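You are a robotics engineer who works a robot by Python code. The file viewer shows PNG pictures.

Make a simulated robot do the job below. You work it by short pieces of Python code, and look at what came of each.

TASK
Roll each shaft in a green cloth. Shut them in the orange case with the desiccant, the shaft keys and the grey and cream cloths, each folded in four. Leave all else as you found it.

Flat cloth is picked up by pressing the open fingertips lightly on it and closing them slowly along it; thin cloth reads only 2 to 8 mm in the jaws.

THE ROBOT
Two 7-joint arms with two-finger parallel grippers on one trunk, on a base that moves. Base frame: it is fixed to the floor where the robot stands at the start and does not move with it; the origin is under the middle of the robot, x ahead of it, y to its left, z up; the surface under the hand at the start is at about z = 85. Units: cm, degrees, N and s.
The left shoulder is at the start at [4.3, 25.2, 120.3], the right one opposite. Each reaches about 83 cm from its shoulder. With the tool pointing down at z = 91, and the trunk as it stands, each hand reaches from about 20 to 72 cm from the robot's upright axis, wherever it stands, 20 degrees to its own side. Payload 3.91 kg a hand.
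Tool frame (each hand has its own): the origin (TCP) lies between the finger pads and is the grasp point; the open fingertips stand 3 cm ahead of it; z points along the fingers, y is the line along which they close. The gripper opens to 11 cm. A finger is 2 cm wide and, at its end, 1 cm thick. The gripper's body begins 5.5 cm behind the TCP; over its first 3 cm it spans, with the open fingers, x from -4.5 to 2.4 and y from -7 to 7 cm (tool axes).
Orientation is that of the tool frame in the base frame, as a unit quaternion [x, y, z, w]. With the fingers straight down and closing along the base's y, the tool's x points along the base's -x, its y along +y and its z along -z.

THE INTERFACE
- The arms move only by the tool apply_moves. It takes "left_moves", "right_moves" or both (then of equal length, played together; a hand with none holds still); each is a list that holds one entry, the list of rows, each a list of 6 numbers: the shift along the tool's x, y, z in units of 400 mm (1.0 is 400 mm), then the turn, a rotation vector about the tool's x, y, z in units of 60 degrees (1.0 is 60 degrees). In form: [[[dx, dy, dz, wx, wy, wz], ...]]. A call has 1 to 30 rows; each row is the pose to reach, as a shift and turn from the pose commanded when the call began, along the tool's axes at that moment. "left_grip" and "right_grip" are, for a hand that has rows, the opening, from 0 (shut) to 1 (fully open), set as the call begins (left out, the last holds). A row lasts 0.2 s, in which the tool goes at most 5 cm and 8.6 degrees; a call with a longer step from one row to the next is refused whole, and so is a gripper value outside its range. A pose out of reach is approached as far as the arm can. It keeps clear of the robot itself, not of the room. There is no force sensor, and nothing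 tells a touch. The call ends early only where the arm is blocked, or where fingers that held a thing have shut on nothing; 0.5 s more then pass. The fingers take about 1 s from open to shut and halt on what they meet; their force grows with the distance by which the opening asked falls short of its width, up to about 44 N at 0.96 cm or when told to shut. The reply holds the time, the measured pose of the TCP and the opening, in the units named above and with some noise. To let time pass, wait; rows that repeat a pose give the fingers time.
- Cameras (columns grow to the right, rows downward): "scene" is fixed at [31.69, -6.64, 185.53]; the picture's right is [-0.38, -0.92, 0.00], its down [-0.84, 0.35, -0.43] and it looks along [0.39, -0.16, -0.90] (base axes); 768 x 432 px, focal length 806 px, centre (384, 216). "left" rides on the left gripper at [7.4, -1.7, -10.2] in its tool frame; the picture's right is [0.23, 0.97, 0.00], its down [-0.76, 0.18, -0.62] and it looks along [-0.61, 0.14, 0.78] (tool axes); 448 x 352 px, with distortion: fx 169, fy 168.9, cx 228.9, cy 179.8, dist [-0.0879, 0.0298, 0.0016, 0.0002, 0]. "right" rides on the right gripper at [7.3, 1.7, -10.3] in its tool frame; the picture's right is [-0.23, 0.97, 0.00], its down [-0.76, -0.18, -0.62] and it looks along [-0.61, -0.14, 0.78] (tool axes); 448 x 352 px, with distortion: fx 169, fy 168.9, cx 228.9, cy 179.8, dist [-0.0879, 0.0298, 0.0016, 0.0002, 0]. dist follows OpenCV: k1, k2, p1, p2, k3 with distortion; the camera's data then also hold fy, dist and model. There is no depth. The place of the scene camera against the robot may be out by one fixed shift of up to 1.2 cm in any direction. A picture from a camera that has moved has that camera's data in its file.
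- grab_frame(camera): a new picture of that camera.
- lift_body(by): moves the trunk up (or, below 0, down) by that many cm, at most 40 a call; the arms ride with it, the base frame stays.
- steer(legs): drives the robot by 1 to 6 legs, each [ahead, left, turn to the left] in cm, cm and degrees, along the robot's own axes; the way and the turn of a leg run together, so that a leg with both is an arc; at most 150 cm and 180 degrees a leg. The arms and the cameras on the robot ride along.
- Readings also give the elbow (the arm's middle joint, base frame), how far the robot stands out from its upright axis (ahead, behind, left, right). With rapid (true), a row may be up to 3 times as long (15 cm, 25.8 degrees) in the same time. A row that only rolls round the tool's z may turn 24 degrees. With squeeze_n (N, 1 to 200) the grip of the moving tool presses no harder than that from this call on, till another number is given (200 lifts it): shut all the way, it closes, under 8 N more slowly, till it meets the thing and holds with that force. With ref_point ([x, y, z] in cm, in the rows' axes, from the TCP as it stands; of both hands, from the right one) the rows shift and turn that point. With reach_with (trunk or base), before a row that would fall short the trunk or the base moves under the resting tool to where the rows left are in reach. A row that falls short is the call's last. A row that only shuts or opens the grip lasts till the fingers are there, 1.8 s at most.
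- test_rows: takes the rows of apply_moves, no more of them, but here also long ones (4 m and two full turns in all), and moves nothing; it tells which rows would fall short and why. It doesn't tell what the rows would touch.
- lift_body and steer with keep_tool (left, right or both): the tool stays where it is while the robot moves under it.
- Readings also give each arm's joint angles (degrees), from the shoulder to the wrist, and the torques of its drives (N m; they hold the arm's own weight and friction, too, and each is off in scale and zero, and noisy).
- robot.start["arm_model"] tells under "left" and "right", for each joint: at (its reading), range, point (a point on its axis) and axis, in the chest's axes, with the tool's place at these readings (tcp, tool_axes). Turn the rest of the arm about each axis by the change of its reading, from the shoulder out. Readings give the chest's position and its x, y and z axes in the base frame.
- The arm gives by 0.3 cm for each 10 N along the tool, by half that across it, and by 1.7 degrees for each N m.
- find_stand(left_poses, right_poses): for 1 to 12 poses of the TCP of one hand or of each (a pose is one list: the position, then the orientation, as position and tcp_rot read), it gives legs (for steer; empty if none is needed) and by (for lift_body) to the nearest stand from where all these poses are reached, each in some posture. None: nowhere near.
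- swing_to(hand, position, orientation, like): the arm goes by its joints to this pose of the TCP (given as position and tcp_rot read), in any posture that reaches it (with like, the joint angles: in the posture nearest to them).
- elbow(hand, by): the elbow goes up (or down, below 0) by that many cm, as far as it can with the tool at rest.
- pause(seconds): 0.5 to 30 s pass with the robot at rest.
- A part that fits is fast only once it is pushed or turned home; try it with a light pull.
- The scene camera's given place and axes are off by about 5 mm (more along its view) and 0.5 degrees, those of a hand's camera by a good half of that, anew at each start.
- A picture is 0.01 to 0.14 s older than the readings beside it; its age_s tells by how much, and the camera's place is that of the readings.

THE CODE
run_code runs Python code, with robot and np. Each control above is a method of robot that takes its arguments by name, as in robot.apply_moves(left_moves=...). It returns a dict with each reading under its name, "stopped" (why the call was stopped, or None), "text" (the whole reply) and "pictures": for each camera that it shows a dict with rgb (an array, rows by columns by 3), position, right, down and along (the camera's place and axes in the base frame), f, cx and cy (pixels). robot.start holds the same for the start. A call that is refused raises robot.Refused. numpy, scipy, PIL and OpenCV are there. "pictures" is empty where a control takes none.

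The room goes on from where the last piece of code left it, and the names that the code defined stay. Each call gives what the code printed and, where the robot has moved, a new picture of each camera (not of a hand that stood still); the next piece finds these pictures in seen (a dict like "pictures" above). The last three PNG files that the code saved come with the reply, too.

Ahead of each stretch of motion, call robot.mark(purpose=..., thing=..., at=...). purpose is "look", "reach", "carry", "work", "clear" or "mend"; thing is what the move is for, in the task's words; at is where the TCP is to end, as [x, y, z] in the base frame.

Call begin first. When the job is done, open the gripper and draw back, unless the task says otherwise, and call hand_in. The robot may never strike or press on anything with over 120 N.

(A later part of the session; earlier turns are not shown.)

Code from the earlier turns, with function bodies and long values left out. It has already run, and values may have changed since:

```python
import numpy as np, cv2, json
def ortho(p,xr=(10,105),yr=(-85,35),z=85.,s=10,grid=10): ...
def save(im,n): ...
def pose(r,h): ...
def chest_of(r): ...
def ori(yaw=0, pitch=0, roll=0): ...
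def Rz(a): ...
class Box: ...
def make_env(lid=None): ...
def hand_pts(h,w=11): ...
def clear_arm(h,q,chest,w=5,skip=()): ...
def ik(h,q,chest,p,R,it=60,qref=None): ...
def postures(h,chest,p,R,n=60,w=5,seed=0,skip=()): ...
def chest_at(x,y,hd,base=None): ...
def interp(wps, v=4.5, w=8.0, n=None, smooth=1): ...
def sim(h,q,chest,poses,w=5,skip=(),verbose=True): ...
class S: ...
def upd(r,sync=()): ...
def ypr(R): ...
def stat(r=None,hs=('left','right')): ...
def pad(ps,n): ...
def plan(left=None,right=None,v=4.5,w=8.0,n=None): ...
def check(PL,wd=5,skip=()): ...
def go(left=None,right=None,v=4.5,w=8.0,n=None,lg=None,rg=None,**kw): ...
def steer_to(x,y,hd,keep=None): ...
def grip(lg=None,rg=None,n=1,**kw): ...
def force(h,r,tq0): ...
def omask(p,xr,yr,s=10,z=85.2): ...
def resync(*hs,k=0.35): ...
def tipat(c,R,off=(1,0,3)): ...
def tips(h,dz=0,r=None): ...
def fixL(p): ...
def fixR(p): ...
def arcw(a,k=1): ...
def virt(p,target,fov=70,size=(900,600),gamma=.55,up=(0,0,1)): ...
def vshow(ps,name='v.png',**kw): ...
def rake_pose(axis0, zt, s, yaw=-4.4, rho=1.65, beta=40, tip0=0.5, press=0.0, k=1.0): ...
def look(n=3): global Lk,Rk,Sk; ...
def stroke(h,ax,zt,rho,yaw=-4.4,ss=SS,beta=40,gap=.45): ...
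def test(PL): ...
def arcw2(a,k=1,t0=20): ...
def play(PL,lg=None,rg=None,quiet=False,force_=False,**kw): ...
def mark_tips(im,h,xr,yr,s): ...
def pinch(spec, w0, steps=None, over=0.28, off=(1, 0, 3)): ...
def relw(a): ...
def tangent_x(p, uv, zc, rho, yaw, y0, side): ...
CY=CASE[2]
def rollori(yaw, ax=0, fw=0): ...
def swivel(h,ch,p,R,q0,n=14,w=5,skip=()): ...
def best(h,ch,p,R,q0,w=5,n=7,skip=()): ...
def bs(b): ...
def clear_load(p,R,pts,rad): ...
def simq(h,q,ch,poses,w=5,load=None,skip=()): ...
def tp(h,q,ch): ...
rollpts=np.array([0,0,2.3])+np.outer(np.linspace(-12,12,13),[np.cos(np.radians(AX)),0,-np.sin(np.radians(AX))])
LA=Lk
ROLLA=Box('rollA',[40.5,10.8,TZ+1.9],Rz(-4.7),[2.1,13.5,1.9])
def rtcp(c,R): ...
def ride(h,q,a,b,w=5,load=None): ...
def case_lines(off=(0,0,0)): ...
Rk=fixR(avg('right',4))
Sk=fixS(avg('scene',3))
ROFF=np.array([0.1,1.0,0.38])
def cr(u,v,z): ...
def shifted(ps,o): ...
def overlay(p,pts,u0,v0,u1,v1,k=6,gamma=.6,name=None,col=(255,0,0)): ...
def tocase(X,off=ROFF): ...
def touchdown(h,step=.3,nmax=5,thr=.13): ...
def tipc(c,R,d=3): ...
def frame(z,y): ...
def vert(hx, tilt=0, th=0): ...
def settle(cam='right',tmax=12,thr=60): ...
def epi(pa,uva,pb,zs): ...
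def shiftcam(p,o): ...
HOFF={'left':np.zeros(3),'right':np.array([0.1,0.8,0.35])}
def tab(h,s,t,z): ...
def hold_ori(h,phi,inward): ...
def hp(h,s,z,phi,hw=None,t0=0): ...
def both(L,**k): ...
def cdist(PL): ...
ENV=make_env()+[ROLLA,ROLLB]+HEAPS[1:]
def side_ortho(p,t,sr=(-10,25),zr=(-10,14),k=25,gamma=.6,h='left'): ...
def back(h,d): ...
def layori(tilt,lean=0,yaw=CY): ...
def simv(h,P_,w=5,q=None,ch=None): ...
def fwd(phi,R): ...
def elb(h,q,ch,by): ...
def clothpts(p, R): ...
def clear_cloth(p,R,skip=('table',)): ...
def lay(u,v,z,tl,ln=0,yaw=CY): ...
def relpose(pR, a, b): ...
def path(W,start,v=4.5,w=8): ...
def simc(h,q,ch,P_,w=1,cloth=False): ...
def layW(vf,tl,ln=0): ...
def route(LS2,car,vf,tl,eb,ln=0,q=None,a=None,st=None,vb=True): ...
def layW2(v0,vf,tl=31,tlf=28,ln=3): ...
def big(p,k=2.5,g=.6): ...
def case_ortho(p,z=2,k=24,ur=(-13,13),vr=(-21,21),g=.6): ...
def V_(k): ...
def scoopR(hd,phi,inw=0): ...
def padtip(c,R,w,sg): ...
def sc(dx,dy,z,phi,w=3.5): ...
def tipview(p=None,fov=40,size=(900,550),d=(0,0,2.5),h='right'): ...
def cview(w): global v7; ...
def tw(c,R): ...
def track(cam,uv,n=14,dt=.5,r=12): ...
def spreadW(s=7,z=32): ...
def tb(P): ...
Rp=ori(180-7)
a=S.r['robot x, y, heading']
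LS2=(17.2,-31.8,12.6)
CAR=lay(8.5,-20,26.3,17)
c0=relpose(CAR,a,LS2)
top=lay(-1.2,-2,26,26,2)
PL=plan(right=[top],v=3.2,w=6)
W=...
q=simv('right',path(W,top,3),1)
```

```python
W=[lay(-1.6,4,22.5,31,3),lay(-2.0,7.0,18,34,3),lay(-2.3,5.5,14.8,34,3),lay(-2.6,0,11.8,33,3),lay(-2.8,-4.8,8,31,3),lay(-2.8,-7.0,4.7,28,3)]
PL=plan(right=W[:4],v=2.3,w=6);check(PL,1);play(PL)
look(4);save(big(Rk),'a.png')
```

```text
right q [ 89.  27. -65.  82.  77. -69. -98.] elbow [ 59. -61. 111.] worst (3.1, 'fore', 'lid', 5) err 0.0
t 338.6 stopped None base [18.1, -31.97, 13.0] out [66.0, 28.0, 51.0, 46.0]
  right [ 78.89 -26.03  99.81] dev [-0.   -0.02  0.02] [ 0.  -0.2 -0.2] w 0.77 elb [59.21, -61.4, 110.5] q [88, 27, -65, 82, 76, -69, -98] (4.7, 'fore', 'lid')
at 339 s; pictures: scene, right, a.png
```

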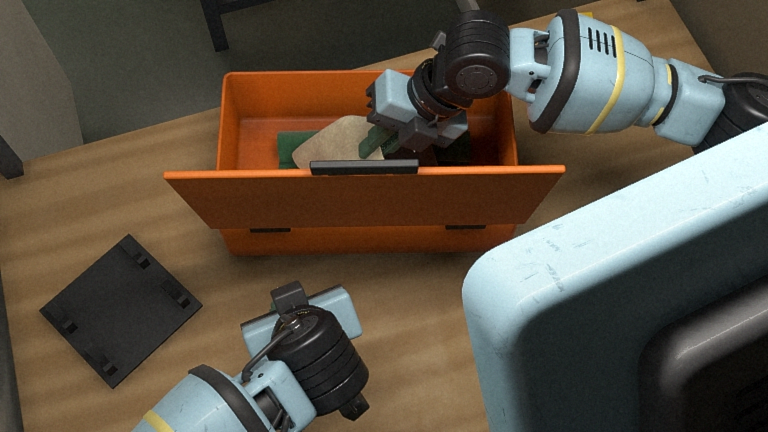

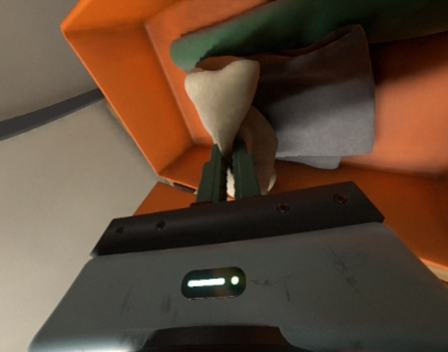

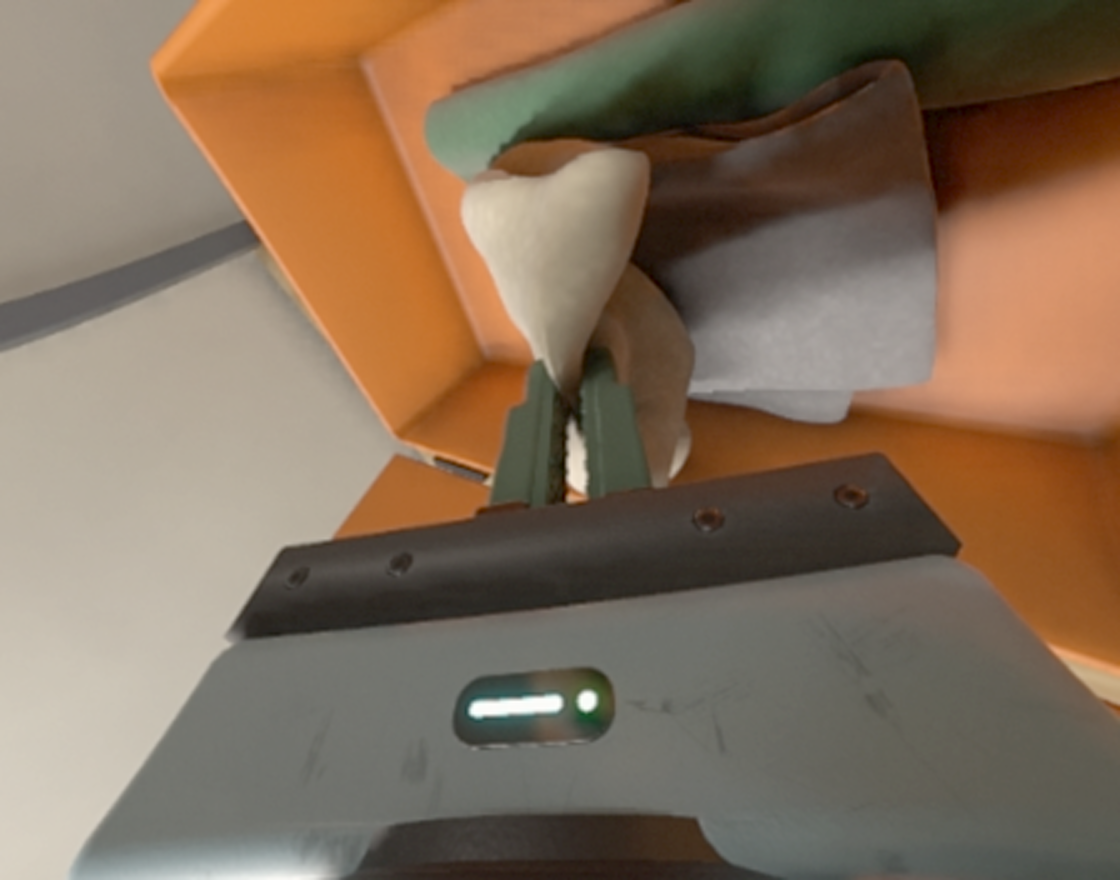

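```python
PL=plan(right=W[4:],v=2.0,w=6);check(PL,3);play(PL)
look(4);save(big(Rk),'a.png')
```

```text
right q [ 82.  36. -67.  90.  75. -68. -99.] elbow [ 57. -67. 108.] worst (2.3, 'body', 'cright', 4) err 0.0
t 340.1 stopped None base [18.1, -31.97, 13.0] out [62.0, 28.0, 51.0, 50.0]
  right [ 76.24 -32.24  92.79] dev [ 0.01 -0.   -0.04] [ 0.3 -0.1 -0.1] w 0.77 elb [56.68, -66.61, 107.78] q [81, 36, -67, 90, 74, -68, -99] (2.3, 'body', 'cright')
at 340 s; pictures: scene, right, a.png
```

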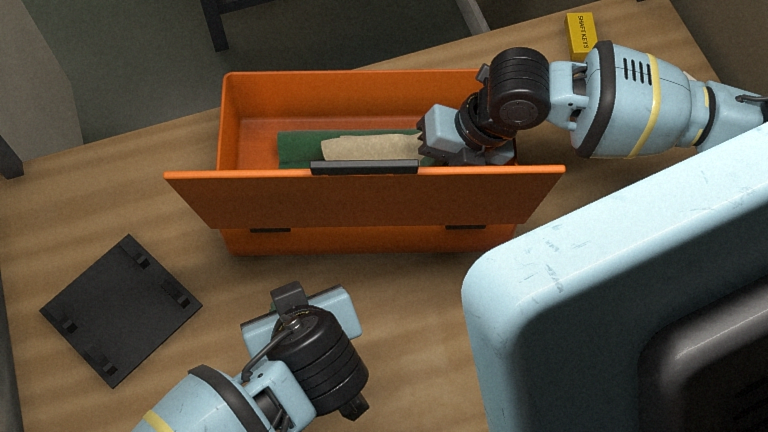

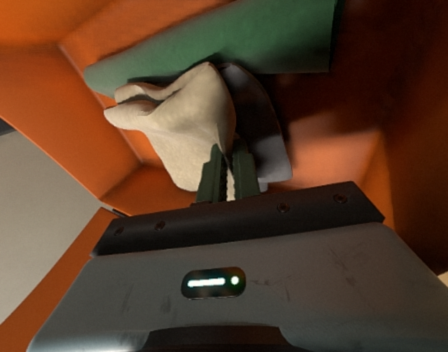

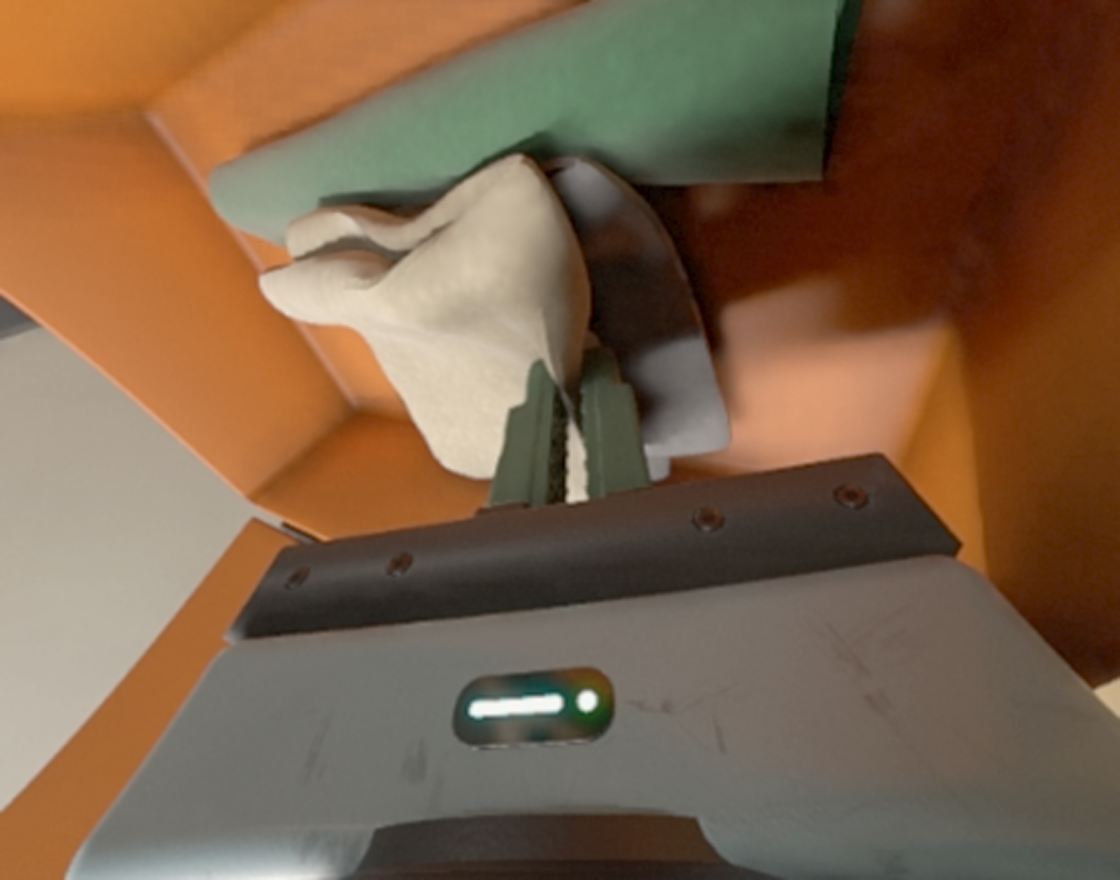

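```python
Wx=[lay(-2.8,-8.1,6.5,26,3),lay(-2.6,-9.7,9.5,24,3),lay(-1.6,-10,13.5,24,3),lay(0,-10,19,24,2)]
PL=plan(right=Wx,v=2.2,w=6);check(PL,3)
robot.mark(purpose='clear',thing='cream cloth',at=[float(x) for x in Wx[-1][0]])
grip(rg=3.0,quiet=True);play(PL)
look(6);Rcream=dict(Rk);Rcream['position']=np.array(Rk['position'])-ROFF;Scream=Sk
save(big(Rk),'a.png');save(case_ortho(Rcream,3.8),'b.png')
```

```text
right q [ 96.  38. -62.  90.  84. -86. -98.] elbow [ 59. -67. 115.] worst (2.5, 'body', 'cright', 0) err 0.0
t 342.7 stopped None base [18.1, -31.97, 13.0] out [63.0, 28.0, 51.0, 52.0]
  right [ 77.79 -35.89 107.3 ] dev [ 0.03 -0.03  0.08] [-0.1 -0.3  0.1] w 2.94 elb [58.59, -67.3, 115.22] q [96, 38, -62, 90, 84, -85, -98] (8.3, 'upper', 'wall')
at 343 s; pictures: scene, right, a.png, b.png
```

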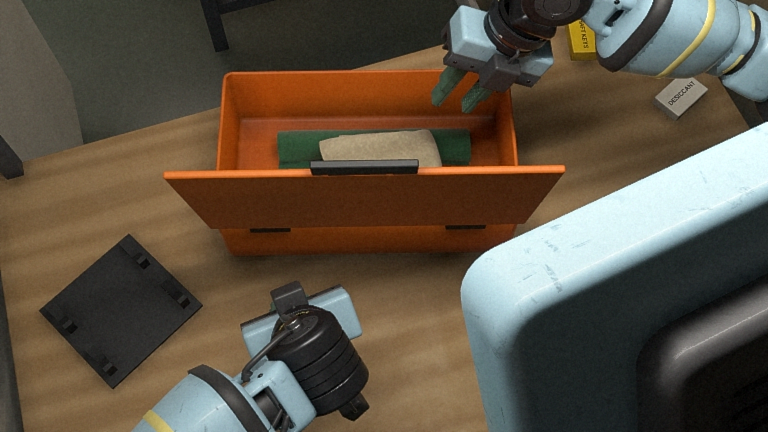

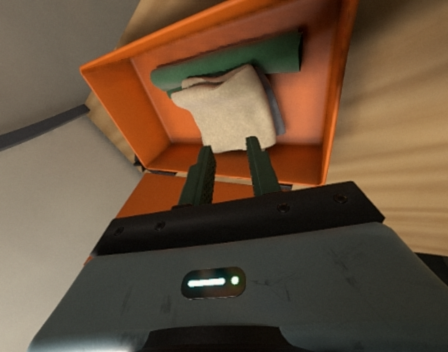

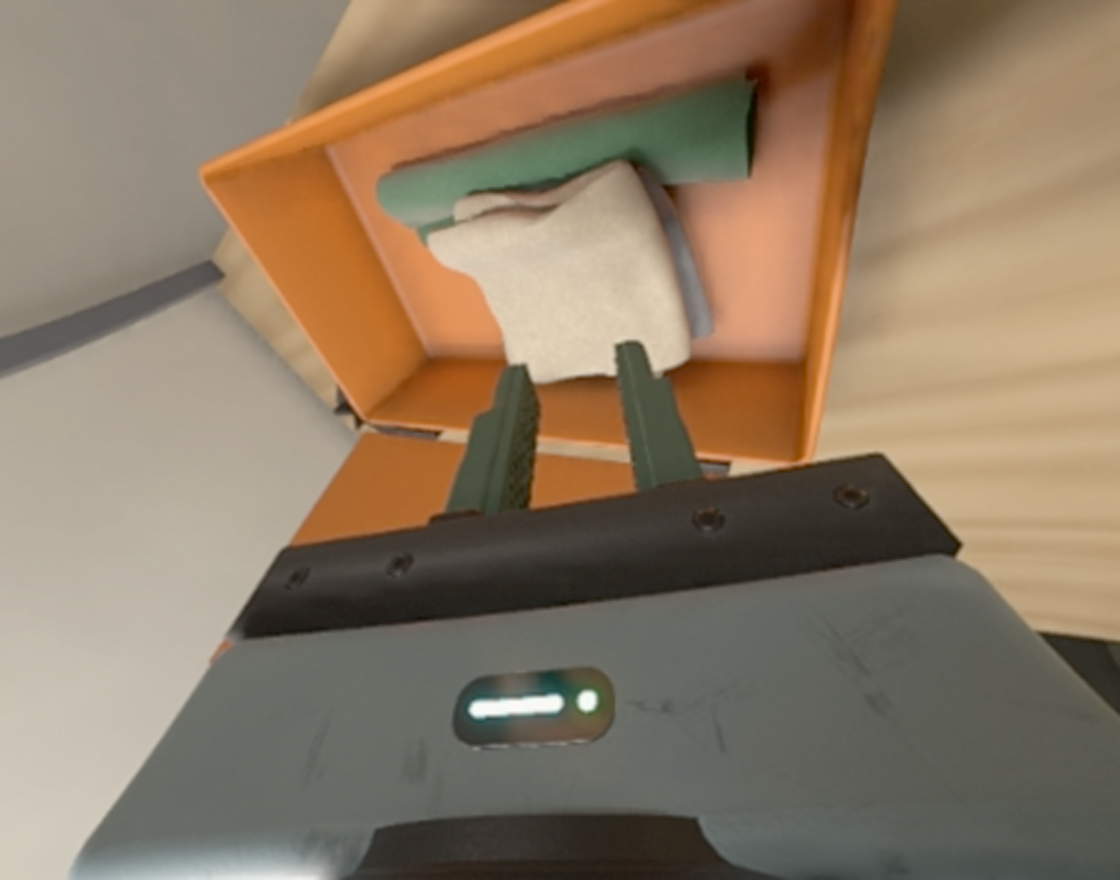

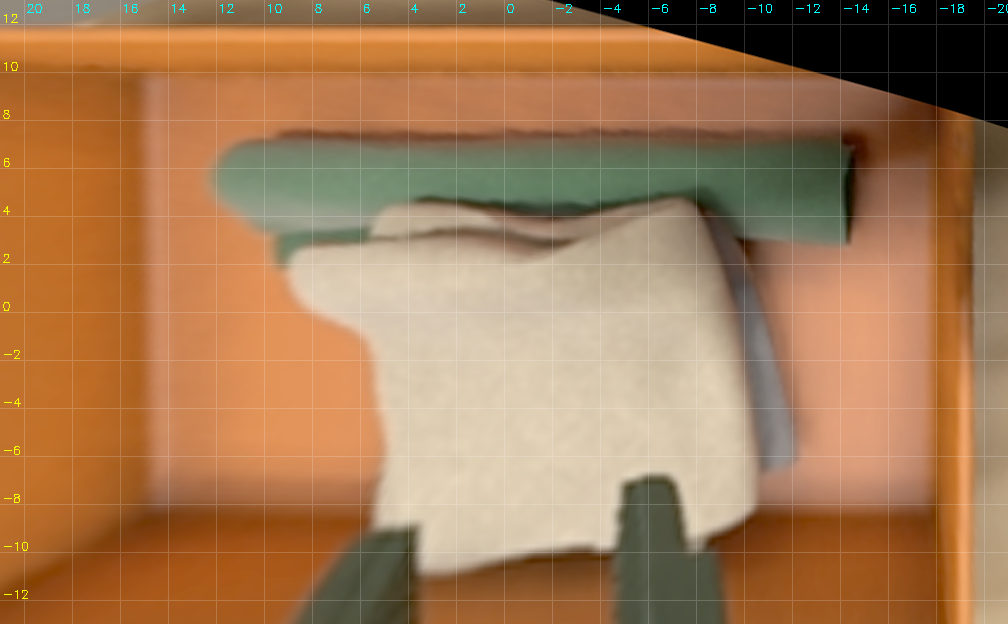

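```python
print(ROLLA.name,ROLLA.__dict__)
ims=[]
for k in['Lq1','LA','Rq1']:
    p=globals()[k];print(k,np.round(p['position']))
vshow([(LA,[40,8,87])],'v.png',fov=70,size=(900,500))
```

```text
rollA {'name': 'rollA', 'c': array([40.5, 10.8, 87. ]), 'R': array([[ 1.  ,  0.08,  0.  ],
       [-0.08,  1.  , -0.  ],
       [-0.  ,  0.  ,  1.  ]]), 'h': array([ 2.1, 13.5,  1.9])}
Lq1 [ 29.   5. 107.]
LA [ 27.  10. 100.]
Rq1 [ 41. -34. 142.]
at 343 s; pictures: v.png
```

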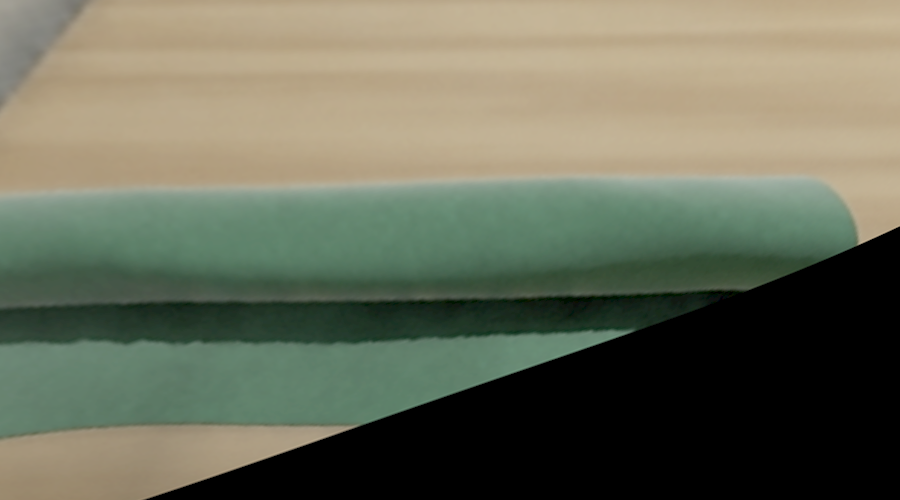

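```python
a=S.r['robot x, y, heading'];ch=chest_of(S.r)
RH=rollori(CY+4,27);HI=tw(cr(-3,-6,38.5),RH)
P_=path([tw(cr(-1.5,-8.5,29),layori(26,0,CY-42)),HI],S.cmd['right']);q=sim('right',S.r['right_joint angles'],ch,P_,3)
AXA=np.array([40.5,10.8]);YA=-4.7;eA=Rz(YA).apply([1,0,0]);aA=Rz(YA).apply([0,1,0])
for ST in[(-14,-14,8),(-12,-12,12),(-13,-11,6)]:
    print('==',ST);ride('right',q,a,ST,3);ride('left',S.r['left_joint angles'],a,ST,2);c2=chest_at(*ST)
    g=np.r_[AXA,87.25]-eA*6.3+HOFF['right']*[1,1,0];Rg=rollori(YA,27)
    q2=sim('right',q,c2,path([(rtcp(g,Rg)-Rg.apply([0,0,14]),Rg),(rtcp(g,Rg),Rg)],tp('right',q,c2)),6.5,('rollA',))
    axl=AXA+aA[:2]*7.3
    Wl=[rake_pose(axl,85.3,s,YA,1.85,37,.4) for s in(0,2,4.5,6.4)]
    ql=sim('left',S.r['left_joint angles'],c2,path([(Wl[0][0]+[-2,0,4],Wl[0][1])]+Wl,tp('left',S.r['left_joint angles'],c2)),3,('rollA',))
```

```text
right q [ 113.   24.  -52.   76.   87. -103.   -7.] elbow [ 61. -60. 124.] worst (5.1, 'body', 'lid', 4) err 0.0
== (-14, -14, 8)
   ride right (3.3, 'finger', 'tab') [ 44.3 -18.3 126.8] [ 26. -45. 124.]
   ride left (1.1, 'upper', 'cab') [ 32.3   4.8 100.2] [ 11.  34. 120.]
right q [ 83.  -9. -75.  59.  65. -65. -14.] elbow [ 22. -26. 107.] worst (7.8, 'cam', 'table', 11) err 0.0
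left q [  91.   64. -102.  122.   10.  -48.   82.] elbow [ -1.  42. 114.] worst (1.9, 'cam', 'table', 4) err 0.0
== (-12, -12, 12)
   ride right (3.3, 'finger', 'tab') [ 46.4 -12.2 126.8] [ 30. -40. 124.]
   ride left (0.2, 'upper', 'cab') [ 32.9  10.  100.2] [ 10.  38. 120.]
right q [ 81.   1. -75.  75.  61. -68.  -5.] elbow [ 26. -27. 105.] worst (7.8, 'cam', 'table', 10) err 0.0
left q [  91.   57. -103.  124.    9.  -51.   83.] elbow [  0.  43. 113.] worst (2.2, 'cam', 'table', 3) err 0.0
== (-13, -11, 6)
   ride right (3.3, 'finger', 'tab') [ 45.1 -17.3 126.8] [ 26. -44. 124.]
   ride left (-0.3, 'upper', 'cab') [ 34.    6.2 100.2] [ 14.  37. 120.]
right q [ 82.  -6. -76.  67.  64. -67. -12.] elbow [ 23. -26. 106.] worst (7.8, 'cam', 'table', 10) err 0.0
left q [  91.   63. -104.  127.    7.  -54.   87.] elbow [  2.  44. 114.] worst (1.3, 'cam', 'table', 4) err 0.0
at 343 s; pictures: none, as the robot has not moved
```

```python
for ST in[(-13,-18,10),(-11,-20,13),(-14,-19,8),(-12,-21,10)]:
    print('==',ST);ride('right',q,a,ST,3);ride('left',S.r['left_joint angles'],a,ST,2);c2=chest_at(*ST)
    q2=sim('right',q,c2,path([(rtcp(g,Rg)-Rg.apply([0,0,14]),Rg),(rtcp(g,Rg),Rg)],tp('right',q,c2)),6.5,('rollA',))
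    Wl=[rake_pose(axl,85.3,s,YA,1.85,38,.4) for s in(0,2,4.5,6.4)]
    ql=sim('left',S.r['left_joint angles'],c2,path([(Wl[0][0]+[-2,0,4],Wl[0][1])]+Wl,tp('left',S.r['left_joint angles'],c2)),3,('rollA',))
```

```text
== (-13, -18, 10)
   ride right (3.5, 'finger', 'tab') [ 45.4 -20.2 126.8] [ 28. -48. 124.]
   ride left (2.3, 'upper', 'cab') [ 32.7   2.4 100.2] [ 10.  31. 120.]
right q [ 84. -14. -76.  52.  65. -64. -14.] elbow [ 22. -26. 108.] worst (7.7, 'cam', 'table', 11) err 0.0
left q [  91.   67. -101.  120.   14.  -41.   77.] elbow [ -4.  39. 115.] worst (1.4, 'cam', 'table', 5) err 0.0
== (-11, -20, 13)
   ride right (3.3, 'finger', 'tab') [ 47.4 -19.2 126.8] [ 32. -48. 124.]
   ride left (2.7, 'upper', 'cab') [ 33.5   2.8 100.2] [ 10.  30. 120.]
right q [ 84. -13. -77.  56.  62. -64.  -8.] elbow [ 25. -27. 107.] worst (7.7, 'cam', 'table', 11) err 0.0
left q [  91.   67. -101.  120.   16.  -38.   73.] elbow [ -5.  38. 115.] worst (2.5, 'cam', 'table', 4) err 0.0
== (-14, -19, 8)
   ride right (4.0, 'finger', 'tab') [ 44.3 -23.3 126.8] [ 26. -50. 124.]
   ride left (2.8, 'upper', 'cab') [ 32.3  -0.2 100.2] [ 11.  29. 120.]
right q [ 86. -22. -75.  39.  67. -62. -21.] elbow [ 19. -25. 109.] worst (7.8, 'cam', 'table', 11) err 0.0
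left q [  91.   70. -101.  119.   15.  -39.   76.] elbow [ -4.  38. 115.] worst (2.0, 'cam', 'table', 5) err 0.0
== (-12, -21, 10)
   ride right (3.8, 'finger', 'tab') [ 46.4 -23.2 126.8] [ 29. -51. 124.]
   ride left (3.3, 'upper', 'cab') [ 33.7  -0.6 100.2] [ 11.  28. 120.]
right q [ 85. -21. -76.  42.  66. -62. -16.] elbow [ 21. -26. 109.] worst (7.8, 'cam', 'table', 11) err 0.0
left q [  91.   71. -101.  119.   15.  -36.   74.] elbow [ -5.  37. 116.] worst (1.9, 'cam', 'table', 5) err 0.0
at 343 s; pictures: none, as the robot has not moved
```

```python
def leg(a,b):
    d=Rz(-a[2]).apply([b[0]-a[0],b[1]-a[1],0]);dh=b[2]-a[2];th=np.radians(dh)
    v=np.linalg.solve(np.array([[np.sin(th),-(1-np.cos(th))],[1-np.cos(th),np.sin(th)]])/th,d[:2]) if abs(th)>1e-3 else d[:2]
    return [float(v[0]),float(v[1]),float(dh)]
def steer_path(pts,w=(3,3),load=None,minc=3):
    P_=[tuple(S.r['robot x, y, heading'])]+list(pts)
    for a_,b_ in zip(P_,P_[1:]):
        c=min(ride('left',S.r['left_joint angles'],a_,b_,w[0]),ride('right',S.r['right_joint angles'],a_,b_,w[1],load))
        assert c>=minc,c
    r=upd(robot.steer(legs=[leg(a_,b_) for a_,b_ in zip(P_,P_[1:])]),['left','right']);stat();return r
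robot.mark(purpose='reach',thing='second shaft in its green cloth',at=[34.3,12.,89.])
HI=tw(cr(-3,-6,39),RH)
PL=plan(right=[tw(cr(-1.2,-8.5,29),layori(26,0,CY-42)),HI]);check(PL,3);play(PL,rg=6.5)
look(3);save(big(Rk),'a.png');Rtop=Rk
ST=(-12,-18.5,12)
steer_path([(5,-31.5,12),ST],w=(2,6.5))
```

```text
right q [ 114.   24.  -52.   76.   87. -103.   -7.] elbow [ 61. -59. 125.] worst (5.4, 'body', 'lid', 4) err 0.0
t 345.5 stopped None base [18.1, -31.97, 13.0] out [62.0, 28.0, 51.0, 44.0]
  right [ 76.36 -31.18 127.17] dev [-0.01 -0.01  0.02] [0.  0.2 0. ] w 6.46 elb [60.7, -59.29, 124.62] q [114, 24, -51, 75, 87, -103, -7] (9.9, 'finger', 'tab')
   ride left (5.9, 'upper', 'cab') [ 49.8  -9.6 100.2] [ 27.  19. 120.]
   ride right (5.5, 'finger', 'tab') [ 63.4 -31.7 127.3] [ 47. -60. 125.]
   ride left (6.7, 'upper', 'cab') [ 32.8   3.4 100.2] [ 10.  32. 120.]
   ride right (5.2, 'finger', 'tab') [ 46.4 -18.7 127.3] [ 30. -47. 125.]
t 348.8 stopped None base [-11.69, -17.97, 11.9] out [62.0, 28.0, 51.0, 44.0]
  left [ 32.93   3.63 100.1 ] dev [0. 0. 0.] [0. 0. 0.] w 1.66 elb [9.79, 31.8, 119.9] q [110, 40, -99, 124, 50, -73, 79] (9.0, 'finger', 'rollA')
  right [ 46.4  -18.56 127.21] dev [0. 0. 0.] [0. 0. 0.] w 6.46 elb [30.3, -46.51, 124.6] q [114, 24, -51, 76, 87, -104, -7] (14.8, 'finger', 'tab')
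at 349 s; pictures: scene, right, left, a.png
```

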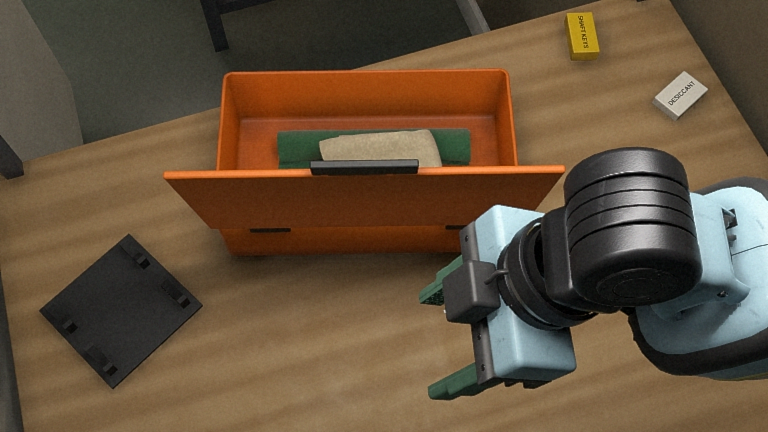

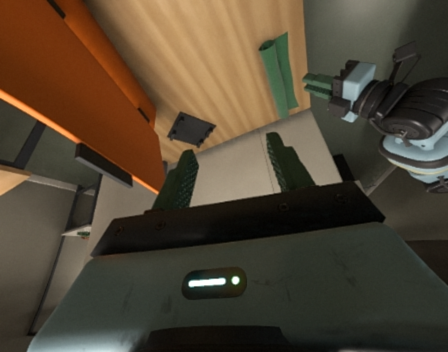

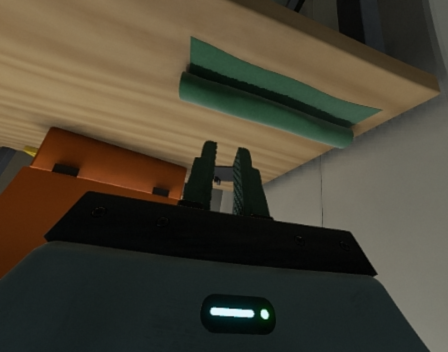

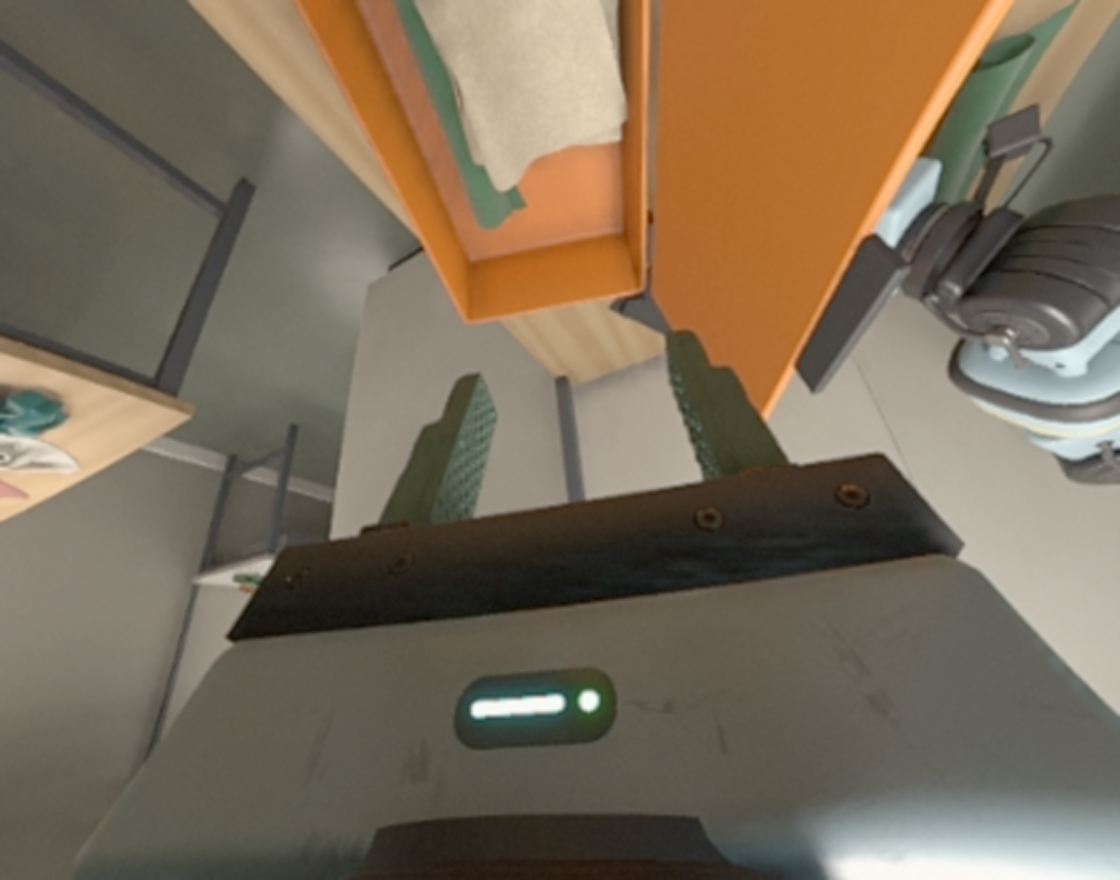

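```python
look(5);LA2=Lk
Rg=rollori(YA,27);g=np.r_[AXA,87.25]-eA*6.3+HOFF['right']*[1,1,0]
p0,R0=rake_pose(axl,85.3,0,YA,1.85,38,.4,press=-.45)
hovL=(p0-R0.apply([0,0,3.0])+[0,0,3.0],R0)
hovR=(rtcp(g,Rg)-Rg.apply([0,0,15])+[1.5,-3,0],Rg)
PL=plan(left=[hovL],right=[hovR]);check(PL,6.5);test(PL)
robot.mark(purpose='reach',thing='second shaft in its green cloth',at=[float(x) for x in p0])
play(PL,lg=3.0)
look(6);Rs=dict(Rk);Rs['position']=np.array(Rk['position'])-HOFF['right']
save(np.hstack([ortho(LA2,(28,48),(-6,28),85.3,s=20,grid=2),ortho(Rs,(28,48),(-6,28),87.,s=20,grid=2)]),'a.png')
save(np.hstack([ortho(Lk,(28,48),(-6,28),85.3,s=20,grid=2),virt(Rs,[39,-2,87],fov=40,size=(680,400))['rgb']]),'b.png')
```

```text
left q [  99.   53. -102.  103.   28.  -37.   69.] elbow [  3.  36. 116.] worst (2.1, 'finger', 'rollA', 7) err 0.0
right q [ 91.   7. -68.  86.  70. -81.  -0.] elbow [ 29. -36. 111.] worst (10.5, 'finger', 'rollA', 7) err 0.0
every row is in reach
t 351.0 stopped None base [-11.7, -17.96, 11.9] out [64.0, 28.0, 57.0, 33.0]
  left [42.07 18.02 93.58] dev [-0.05  0.03  0.04] [0.1 0.1 0. ] w 2.98 elb [3.41, 36.09, 115.4] q [98, 53, -102, 103, 28, -37, 68] (2.2, 'finger', 'rollA')
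  right [ 35.22   1.36 102.57] dev [ 0.04  0.03 -0.01] [ 0.  -0.2 -0. ] w 6.46 elb [29.01, -36.29, 110.88] q [91, 6, -67, 86, 70, -81, 0] (10.6, 'finger', 'rollA')
at 351 s; pictures: scene, right, left, a.png, b.png
```

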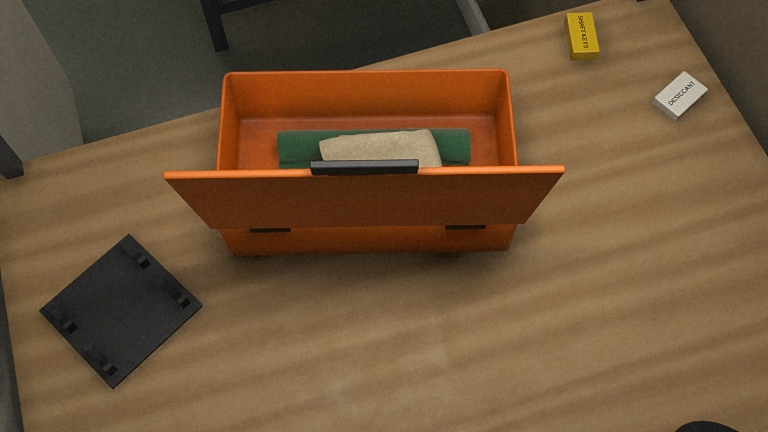

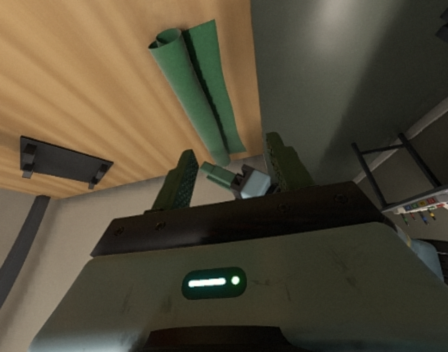

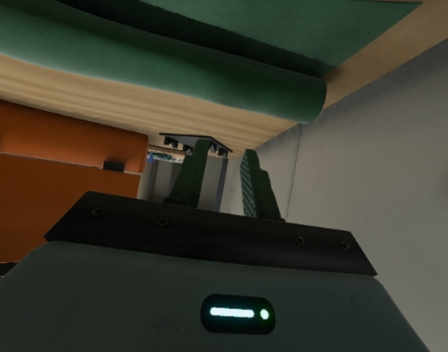

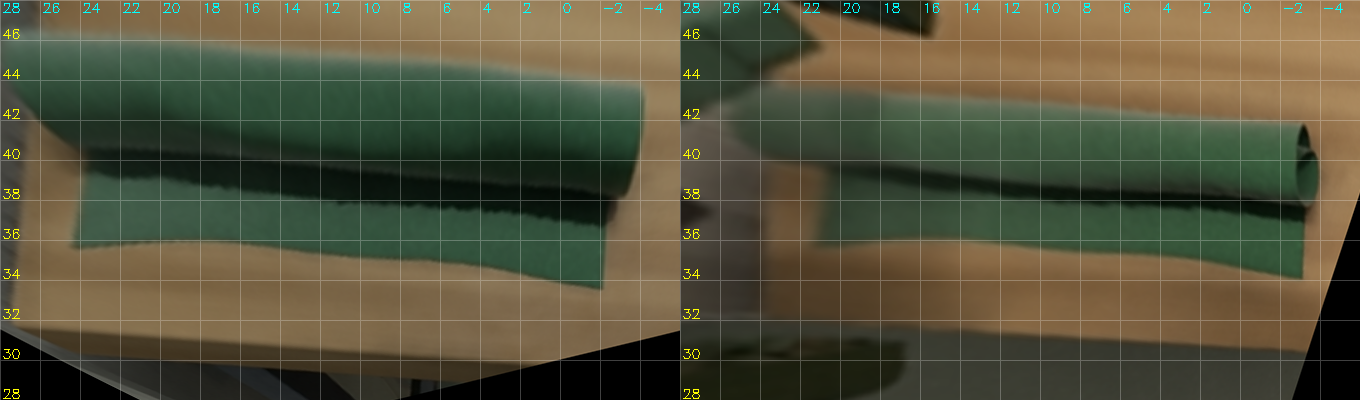

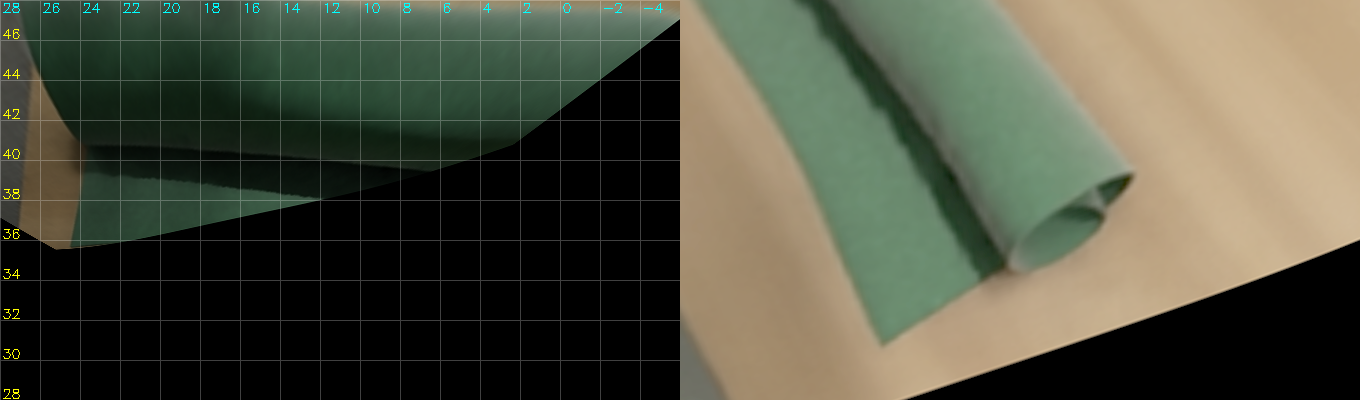

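```python
rho=1.7;axl=np.array([40.45,10.8])+aA[:2]*7.4
p0,R0=rake_pose(axl,85.3,0,YA,rho,38,.4,press=-.5)
app=interp([S.cmd['left'],(p0-R0.apply([0,0,.8])+[0,0,.6],R0),(p0,R0)],1.6)
ss=(0,.25,.7,1.25,1.85,2.45,3.05,3.65,4.2,4.7,5.15,5.55,5.85,6.0)
PL={'left':app+[rake_pose(axl,85.3,s,YA,rho,38,.4,press=(0 if s==0 else .13)) for s in ss]}
check(PL,3,('rollA',))
robot.mark(purpose='work',thing='second shaft in its green cloth',at=[float(x) for x in PL['left'][-1][0]])
play(PL)
look(6);Rs=dict(Rk);Rs['position']=np.array(Rk['position'])-HOFF['right']
save(np.hstack([ortho(Rs,(26,46),(-6,28),87.,s=20,grid=2),virt(Rs,[34,-1,87],fov=40,size=(680,400))['rgb']]),'b.png')
```

```text
left q [  90.   65. -100.  119.   14.  -40.   75.] elbow [ -4.  39. 114.] worst (1.4, 'cam', 'table', 4) err 0.0
t 355.1 stopped None base [-11.7, -17.96, 11.9] out [56.0, 28.0, 61.0, 33.0]
  left [32.86 18.84 91.14] dev [ 0.05 -0.01  0.03] [ 0.   0.1 -0. ] w 2.98 elb [-3.71, 38.79, 114.21] q [90, 65, -100, 119, 15, -41, 75] (3.4, 'finger', 'rollA')
at 355 s; pictures: scene, left, b.png
```

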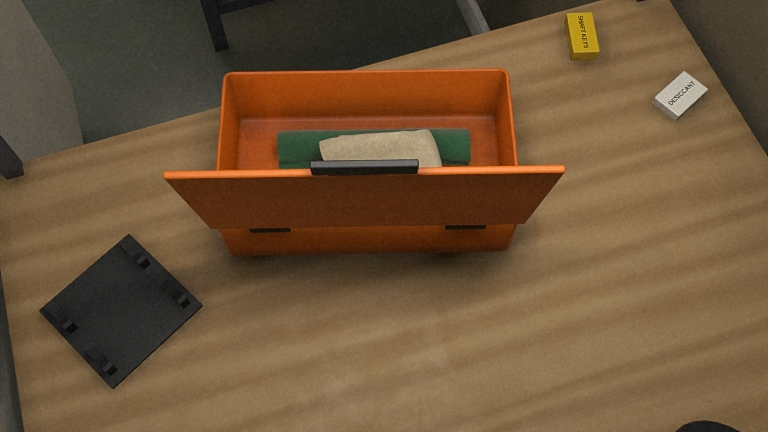

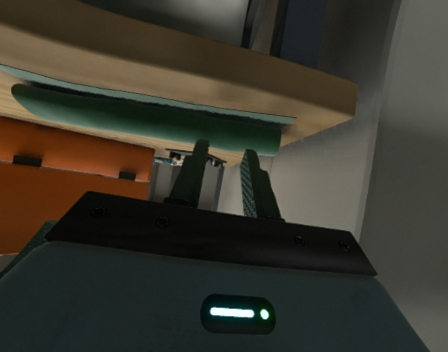

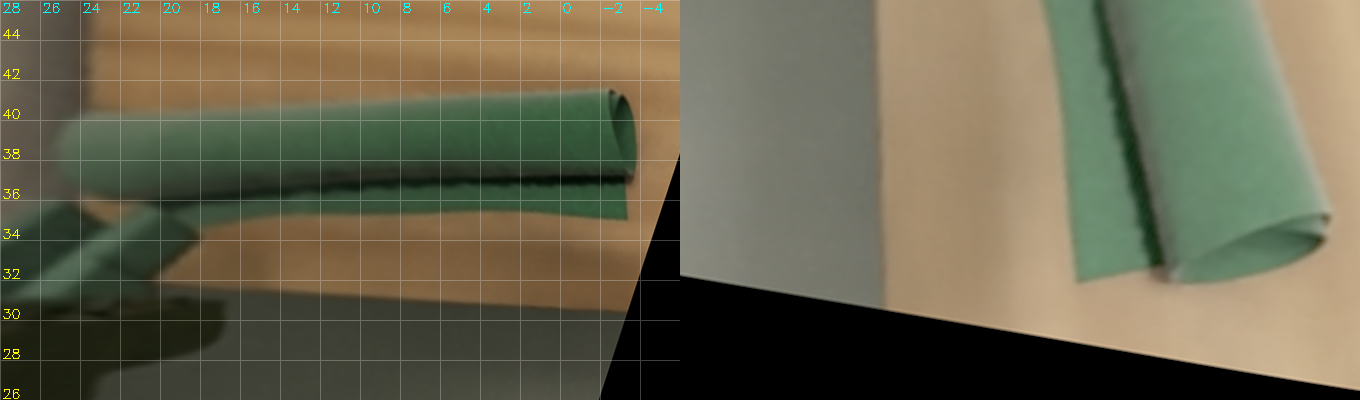

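```python
ENV[:]=[B for B in ENV if B.name!='rollA']
a=S.r['robot x, y, heading'];ch=chest_of(S.r);LS3=(17.5,-31,12.5);MID=(5,-31,12)
pl,Rl=S.cmd['left'];LP=(pl+[-4,4,7.5],Rl)
ql=sim('left',S.r['left_joint angles'],ch,path([(pl+[-2,1,3],Rl),LP],S.cmd['left']),3);ride('left',ql,a,MID,3);ride('left',ql,MID,LS3,3)
YA2=2.4;Rg=rollori(YA2,27,-6);g=np.array([38.8,10.6,87.25])+HOFF['right']*[1,1,0]
q=sim('right',S.r['right_joint angles'],ch,path([(rtcp(g,Rg)+[0,-1.5,6],Rg),(rtcp(g,Rg),Rg)],S.cmd['right']),6.5)
RHc=rollori(CY+2,27,0);HIc=(rtcp(cr(-4,-3,42.5),RHc),RHc);c0=relpose(HIc,a,LS3);print(c0[0])
LOAD=(rollpts,2.2)
P1=path([(rtcp(g,Rg)+[1,-1,9],Rg),(np.array([43,-7,113.]),rollori(-10,27,-2)),c0],(rtcp(g,Rg),Rg))
q=simq('right',q,ch,P1,3.1,LOAD);ride('right',q,a,MID,3.1,LOAD);ride('right',q,MID,LS3,3.1,LOAD)
def rp(u,v,z,yaw=0,fw=0): R=rollori(CY+yaw,27,fw);return (rtcp(cr(u,v,z),R),R)
for vg in(-1,1):
  P2=path([rp(-3.5,-2.5,32),rp(-4.2,vg-1,20,0,-4),rp(-4.6,vg,11,0,-6),rp(-3.4,vg,7.2,0,0),rp(-2.8,vg,5.3,0,3)],HIc,3.5)
  q2=simq('right',q,chest_at(*LS3),P2,3.1,LOAD,('rollB',))
```

```text
left q [ 100.   79. -101.  129.   31.  -39.   61.] elbow [-11.  41. 118.] worst (5.3, 'body', 'cab', 2) err 0.0
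   ride left (4.7, 'body', 'cab') [45.7 10.2 98.5] [  6.  28. 118.]
   ride left (4.5, 'fore', 'cab') [57.8 10.5 98.5] [ 18.  28. 118.]
right q [ 88. -21. -67.  27.  77. -67. -40.] elbow [ 22. -22. 111.] worst (7.3, 'body', 'table', 3) err 0.0
[ 47.44 -15.23 129.94]
right q [ 119.   17.  -53.   65.   85. -103.   -8.] elbow [ 30. -43. 128.] worst (11.4, 'body', 'table', 0) err 0.0
   load (6.6, 'cab', 0)
   ride right (5.2, 'tab') [ 64.4 -27.8 129.9] [ 47. -55. 127.]
   ride right (5.3, 'tab') [ 76.9 -27.3 129.9] [ 60. -55. 127.]
right q [ 82.  24. -65.  81.  64. -70.  -8.] elbow [ 57. -60. 107.] worst (1.1, 'fore', 'lid', 10) err 0.0
   load (3.7, 'cnear', 8)
right q [ 83.  21. -66.  76.  64. -70.  -8.] elbow [ 58. -58. 107.] worst (0.6, 'fore', 'lid', 10) err 0.0
   load (2.4, 'cleft', 9)
at 355 s; pictures: none, as the robot has not moved
```

```python
LS3=(18,-32,13)
RHc=rollori(CY+2,27,-4);HIc=(rtcp(cr(-3.5,-4,42.5),RHc),RHc);c0=relpose(HIc,a,LS3)
Rg=rollori(YA2,27,-3)
P1=path([(rtcp(g,Rg)+[1,-1,9],Rg),(np.array([43,-7,113.]),rollori(-10,27,-2)),c0],(rtcp(g,Rg),Rg))
q=ik('right',S.r['right_joint angles'],ch,rtcp(g,Rg),Rg)[0];print(q.round())
q=simq('right',q,ch,P1,3.1,LOAD);ride('right',q,a,MID,3.1,LOAD);ride('right',q,MID,LS3,3.1,LOAD);ride('left',ql,MID,LS3,3)
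for ug,fw in((-6,-14),(-6,-18),(-6.5,-20),(-7,-24)):
  P2=path([rp(-3.8,-3,32,0,-8),rp(-6,-2.5,20,0,fw+3),rp(ug-1.2,-2.2,11,0,fw-3),rp(ug-.6,-2.2,7.2,0,fw-2),rp(ug,-2.2,5.3,0,fw)],HIc,3.5)
  print(ug,fw);q2=simq('right',q,chest_at(*LS3),P2,3.1,LOAD,('rollB',));print('   open',clear_arm('right',q2,chest_at(*LS3),4.6,('rollB',)))
```

```text
[ 87. -18. -69.  34.  74. -66. -35.]
right q [ 118.   17.  -52.   64.   88. -104.   -7.] elbow [ 30. -43. 127.] worst (11.8, 'body', 'table', 0) err 0.0
   load (6.6, 'cab', 0)
   ride right (5.2, 'tab') [ 64.2 -28.5 129.9] [ 47. -55. 127.]
   ride right (5.3, 'tab') [ 77.1 -28.5 129.9] [ 61. -56. 127.]
   ride left (5.2, 'fore', 'cab') [58.   9.9 98.5] [ 18.  27. 118.]
-6 -14
right q [ 79.  24. -59.  79.  77. -75.  -9.] elbow [ 58. -60. 106.] worst (0.7, 'body', 'lid', 10) err 0.0
   load (1.3, 'cnear', 9)
   open (0.7, 'body', 'lid')
-6 -18
right q [ 78.  23. -58.  76.  81. -76. -10.] elbow [ 58. -60. 105.] worst (0.8, 'finger', 'cnear', 9) err 0.0
   load (1.3, 'cnear', 9)
   open (0.9, 'finger', 'cnear')
-6.5 -20
right q [ 78.  23. -57.  75.  82. -77. -10.] elbow [ 57. -60. 105.] worst (0.3, 'finger', 'cnear', 9) err 0.0
   load (0.8, 'cnear', 9)
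   open (0.4, 'finger', 'cnear')
-7 -24
right q [ 77.  22. -56.  73.  85. -78. -11.] elbow [ 57. -59. 105.] worst (-0.2, 'finger', 'cnear', 9) err 0.0
   load (0.3, 'cnear', 9)
   open (-0.1, 'finger', 'cnear')
at 355 s; pictures: none, as the robot has not moved
```

```python
g=np.array([38.85,9.3,87.3])+HOFF['right']*[1,1,0]
PL=plan(left=[(pl+[-2,1,3],Rl),LP],right=[(rtcp(g,Rg)+[0,-2.5,7],Rg)],v=3.2);check(PL,6.5)
robot.mark(purpose='reach',thing='second shaft in its green cloth',at=[float(x) for x in rtcp(g,Rg)])
play(PL,rg=6.8)
look(5);Rs=dict(Rk);Rs['position']=np.array(Rk['position'])-HOFF['right']
save(np.hstack([ortho(Rs,(28,48),(-6,28),87.,s=20,grid=2),ortho(Lk,(28,48),(-6,28),87.,s=20,grid=2)]),'b.png')
```

```text
left q [ 100.   79. -101.  129.   31.  -39.   61.] elbow [-11.  41. 118.] worst (4.8, 'finger', 'cab', 2) err 0.0
right q [ 90.  -6. -68.  57.  74. -74. -24.] elbow [ 27. -30. 110.] worst (14.6, 'body', 'table', 2) err 0.0
t 356.3 stopped None base [-11.7, -17.97, 11.9] out [61.0, 28.0, 64.0, 31.0]
  left [28.82 22.8  98.68] dev [ 0.01 -0.05  0.07] [ 0.   0.1 -0. ] w 2.98 elb [-11.0, 40.62, 118.19] q [98, 79, -98, 129, 32, -39, 60] (5.3, 'body', 'cab')
  right [39.15  6.52 96.24] dev [ 0.06 -0.09 -0.02] [ 0.1 -0.1 -0.1] w 6.75 elb [26.69, -29.59, 110.19] q [89, -6, -68, 57, 73, -74, -24] (14.7, 'body', 'table')
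at 356 s; pictures: scene, right, left, b.png
```

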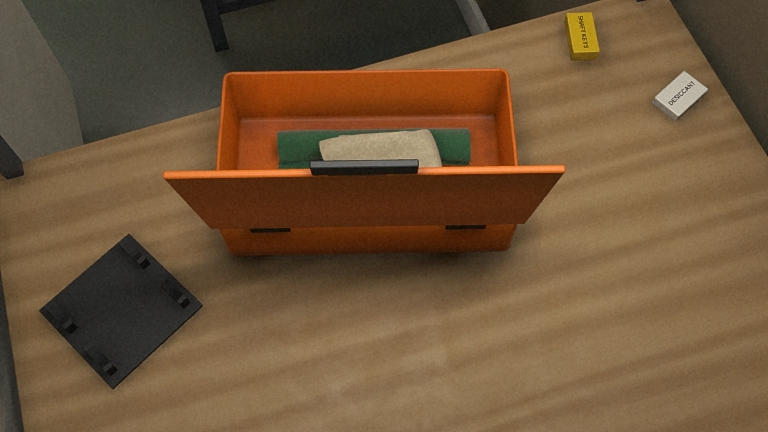

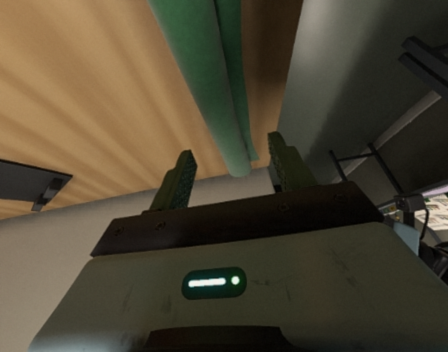

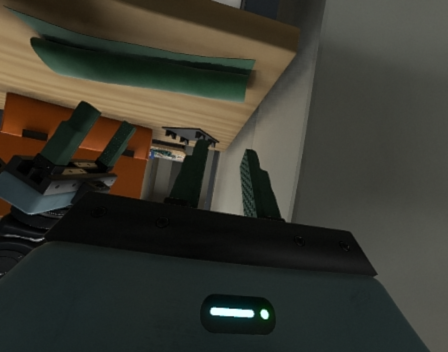

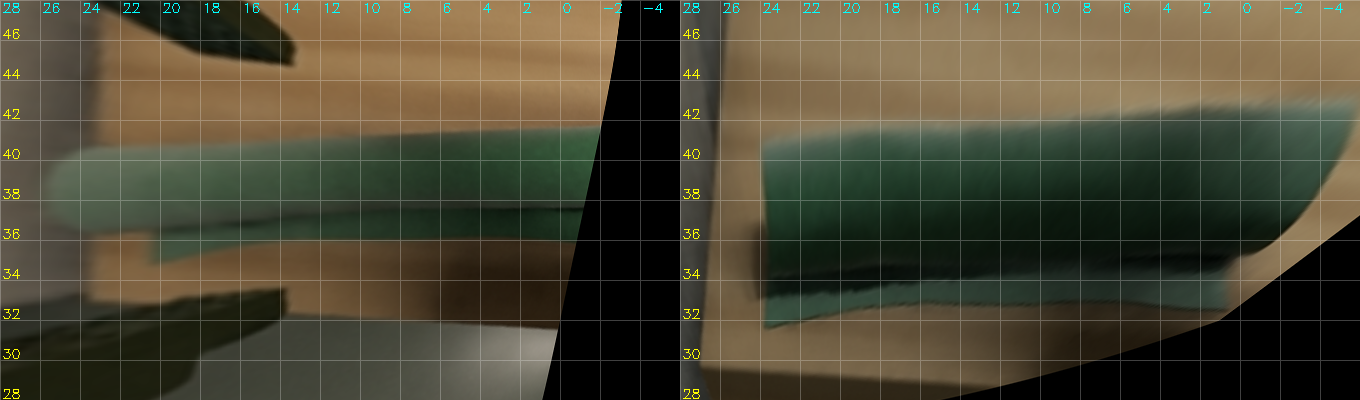

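```python
g[0]=39.35
PL=plan(right=[(rtcp(g,Rg)+[0,-.5,1.5],Rg),(rtcp(g,Rg),Rg)],v=2.2);check(PL,6.8);play(PL,quiet=True)
grip(rg=0)
robot.mark(purpose='carry',thing='second shaft in its green cloth',at=[float(x) for x in rp(-5.4,-1.5,5.5,0,-16)[0]])
play(plan(right=[(rtcp(g,Rg)+[.3,-.2,3],Rg),(rtcp(g,Rg)+[1,-1,10],Rg)],v=2.5))
look(5)
p,R=pose(S.r,'right');c=p+R.apply([0,0,2.2])-HOFF['right']
vshow([(Lk,c-[0,0,2])],'v.png',fov=100,size=(1000,500))
```

```text
right q [ 86. -14. -69.  39.  73. -67. -34.] elbow [ 24. -25. 109.] worst (7.6, 'body', 'table', 3) err 0.0
t 358.5 stopped None base [-11.7, -17.96, 11.9] out [62.0, 28.0, 64.0, 32.0]
  right [39.57  9.08 89.23] dev [ 0.08 -0.03 -0.03] [ 0.1 -0.2 -0.1] w 3.2 elb [23.9, -25.19, 108.71] q [86, -14, -68, 39, 72, -67, -34] (7.6, 'body', 'table')
t 360.0 stopped None base [-11.7, -17.96, 11.9] out [63.0, 28.0, 64.0, 32.0]
  right [40.52  8.12 99.26] dev [0.03 0.01 0.  ] [-0.2 -0.1 -0.1] w 3.2 elb [26.41, -26.99, 113.02] q [94, -10, -66, 48, 76, -76, -27] (17.7, 'body', 'table')
at 360 s; pictures: scene, right, v.png
```

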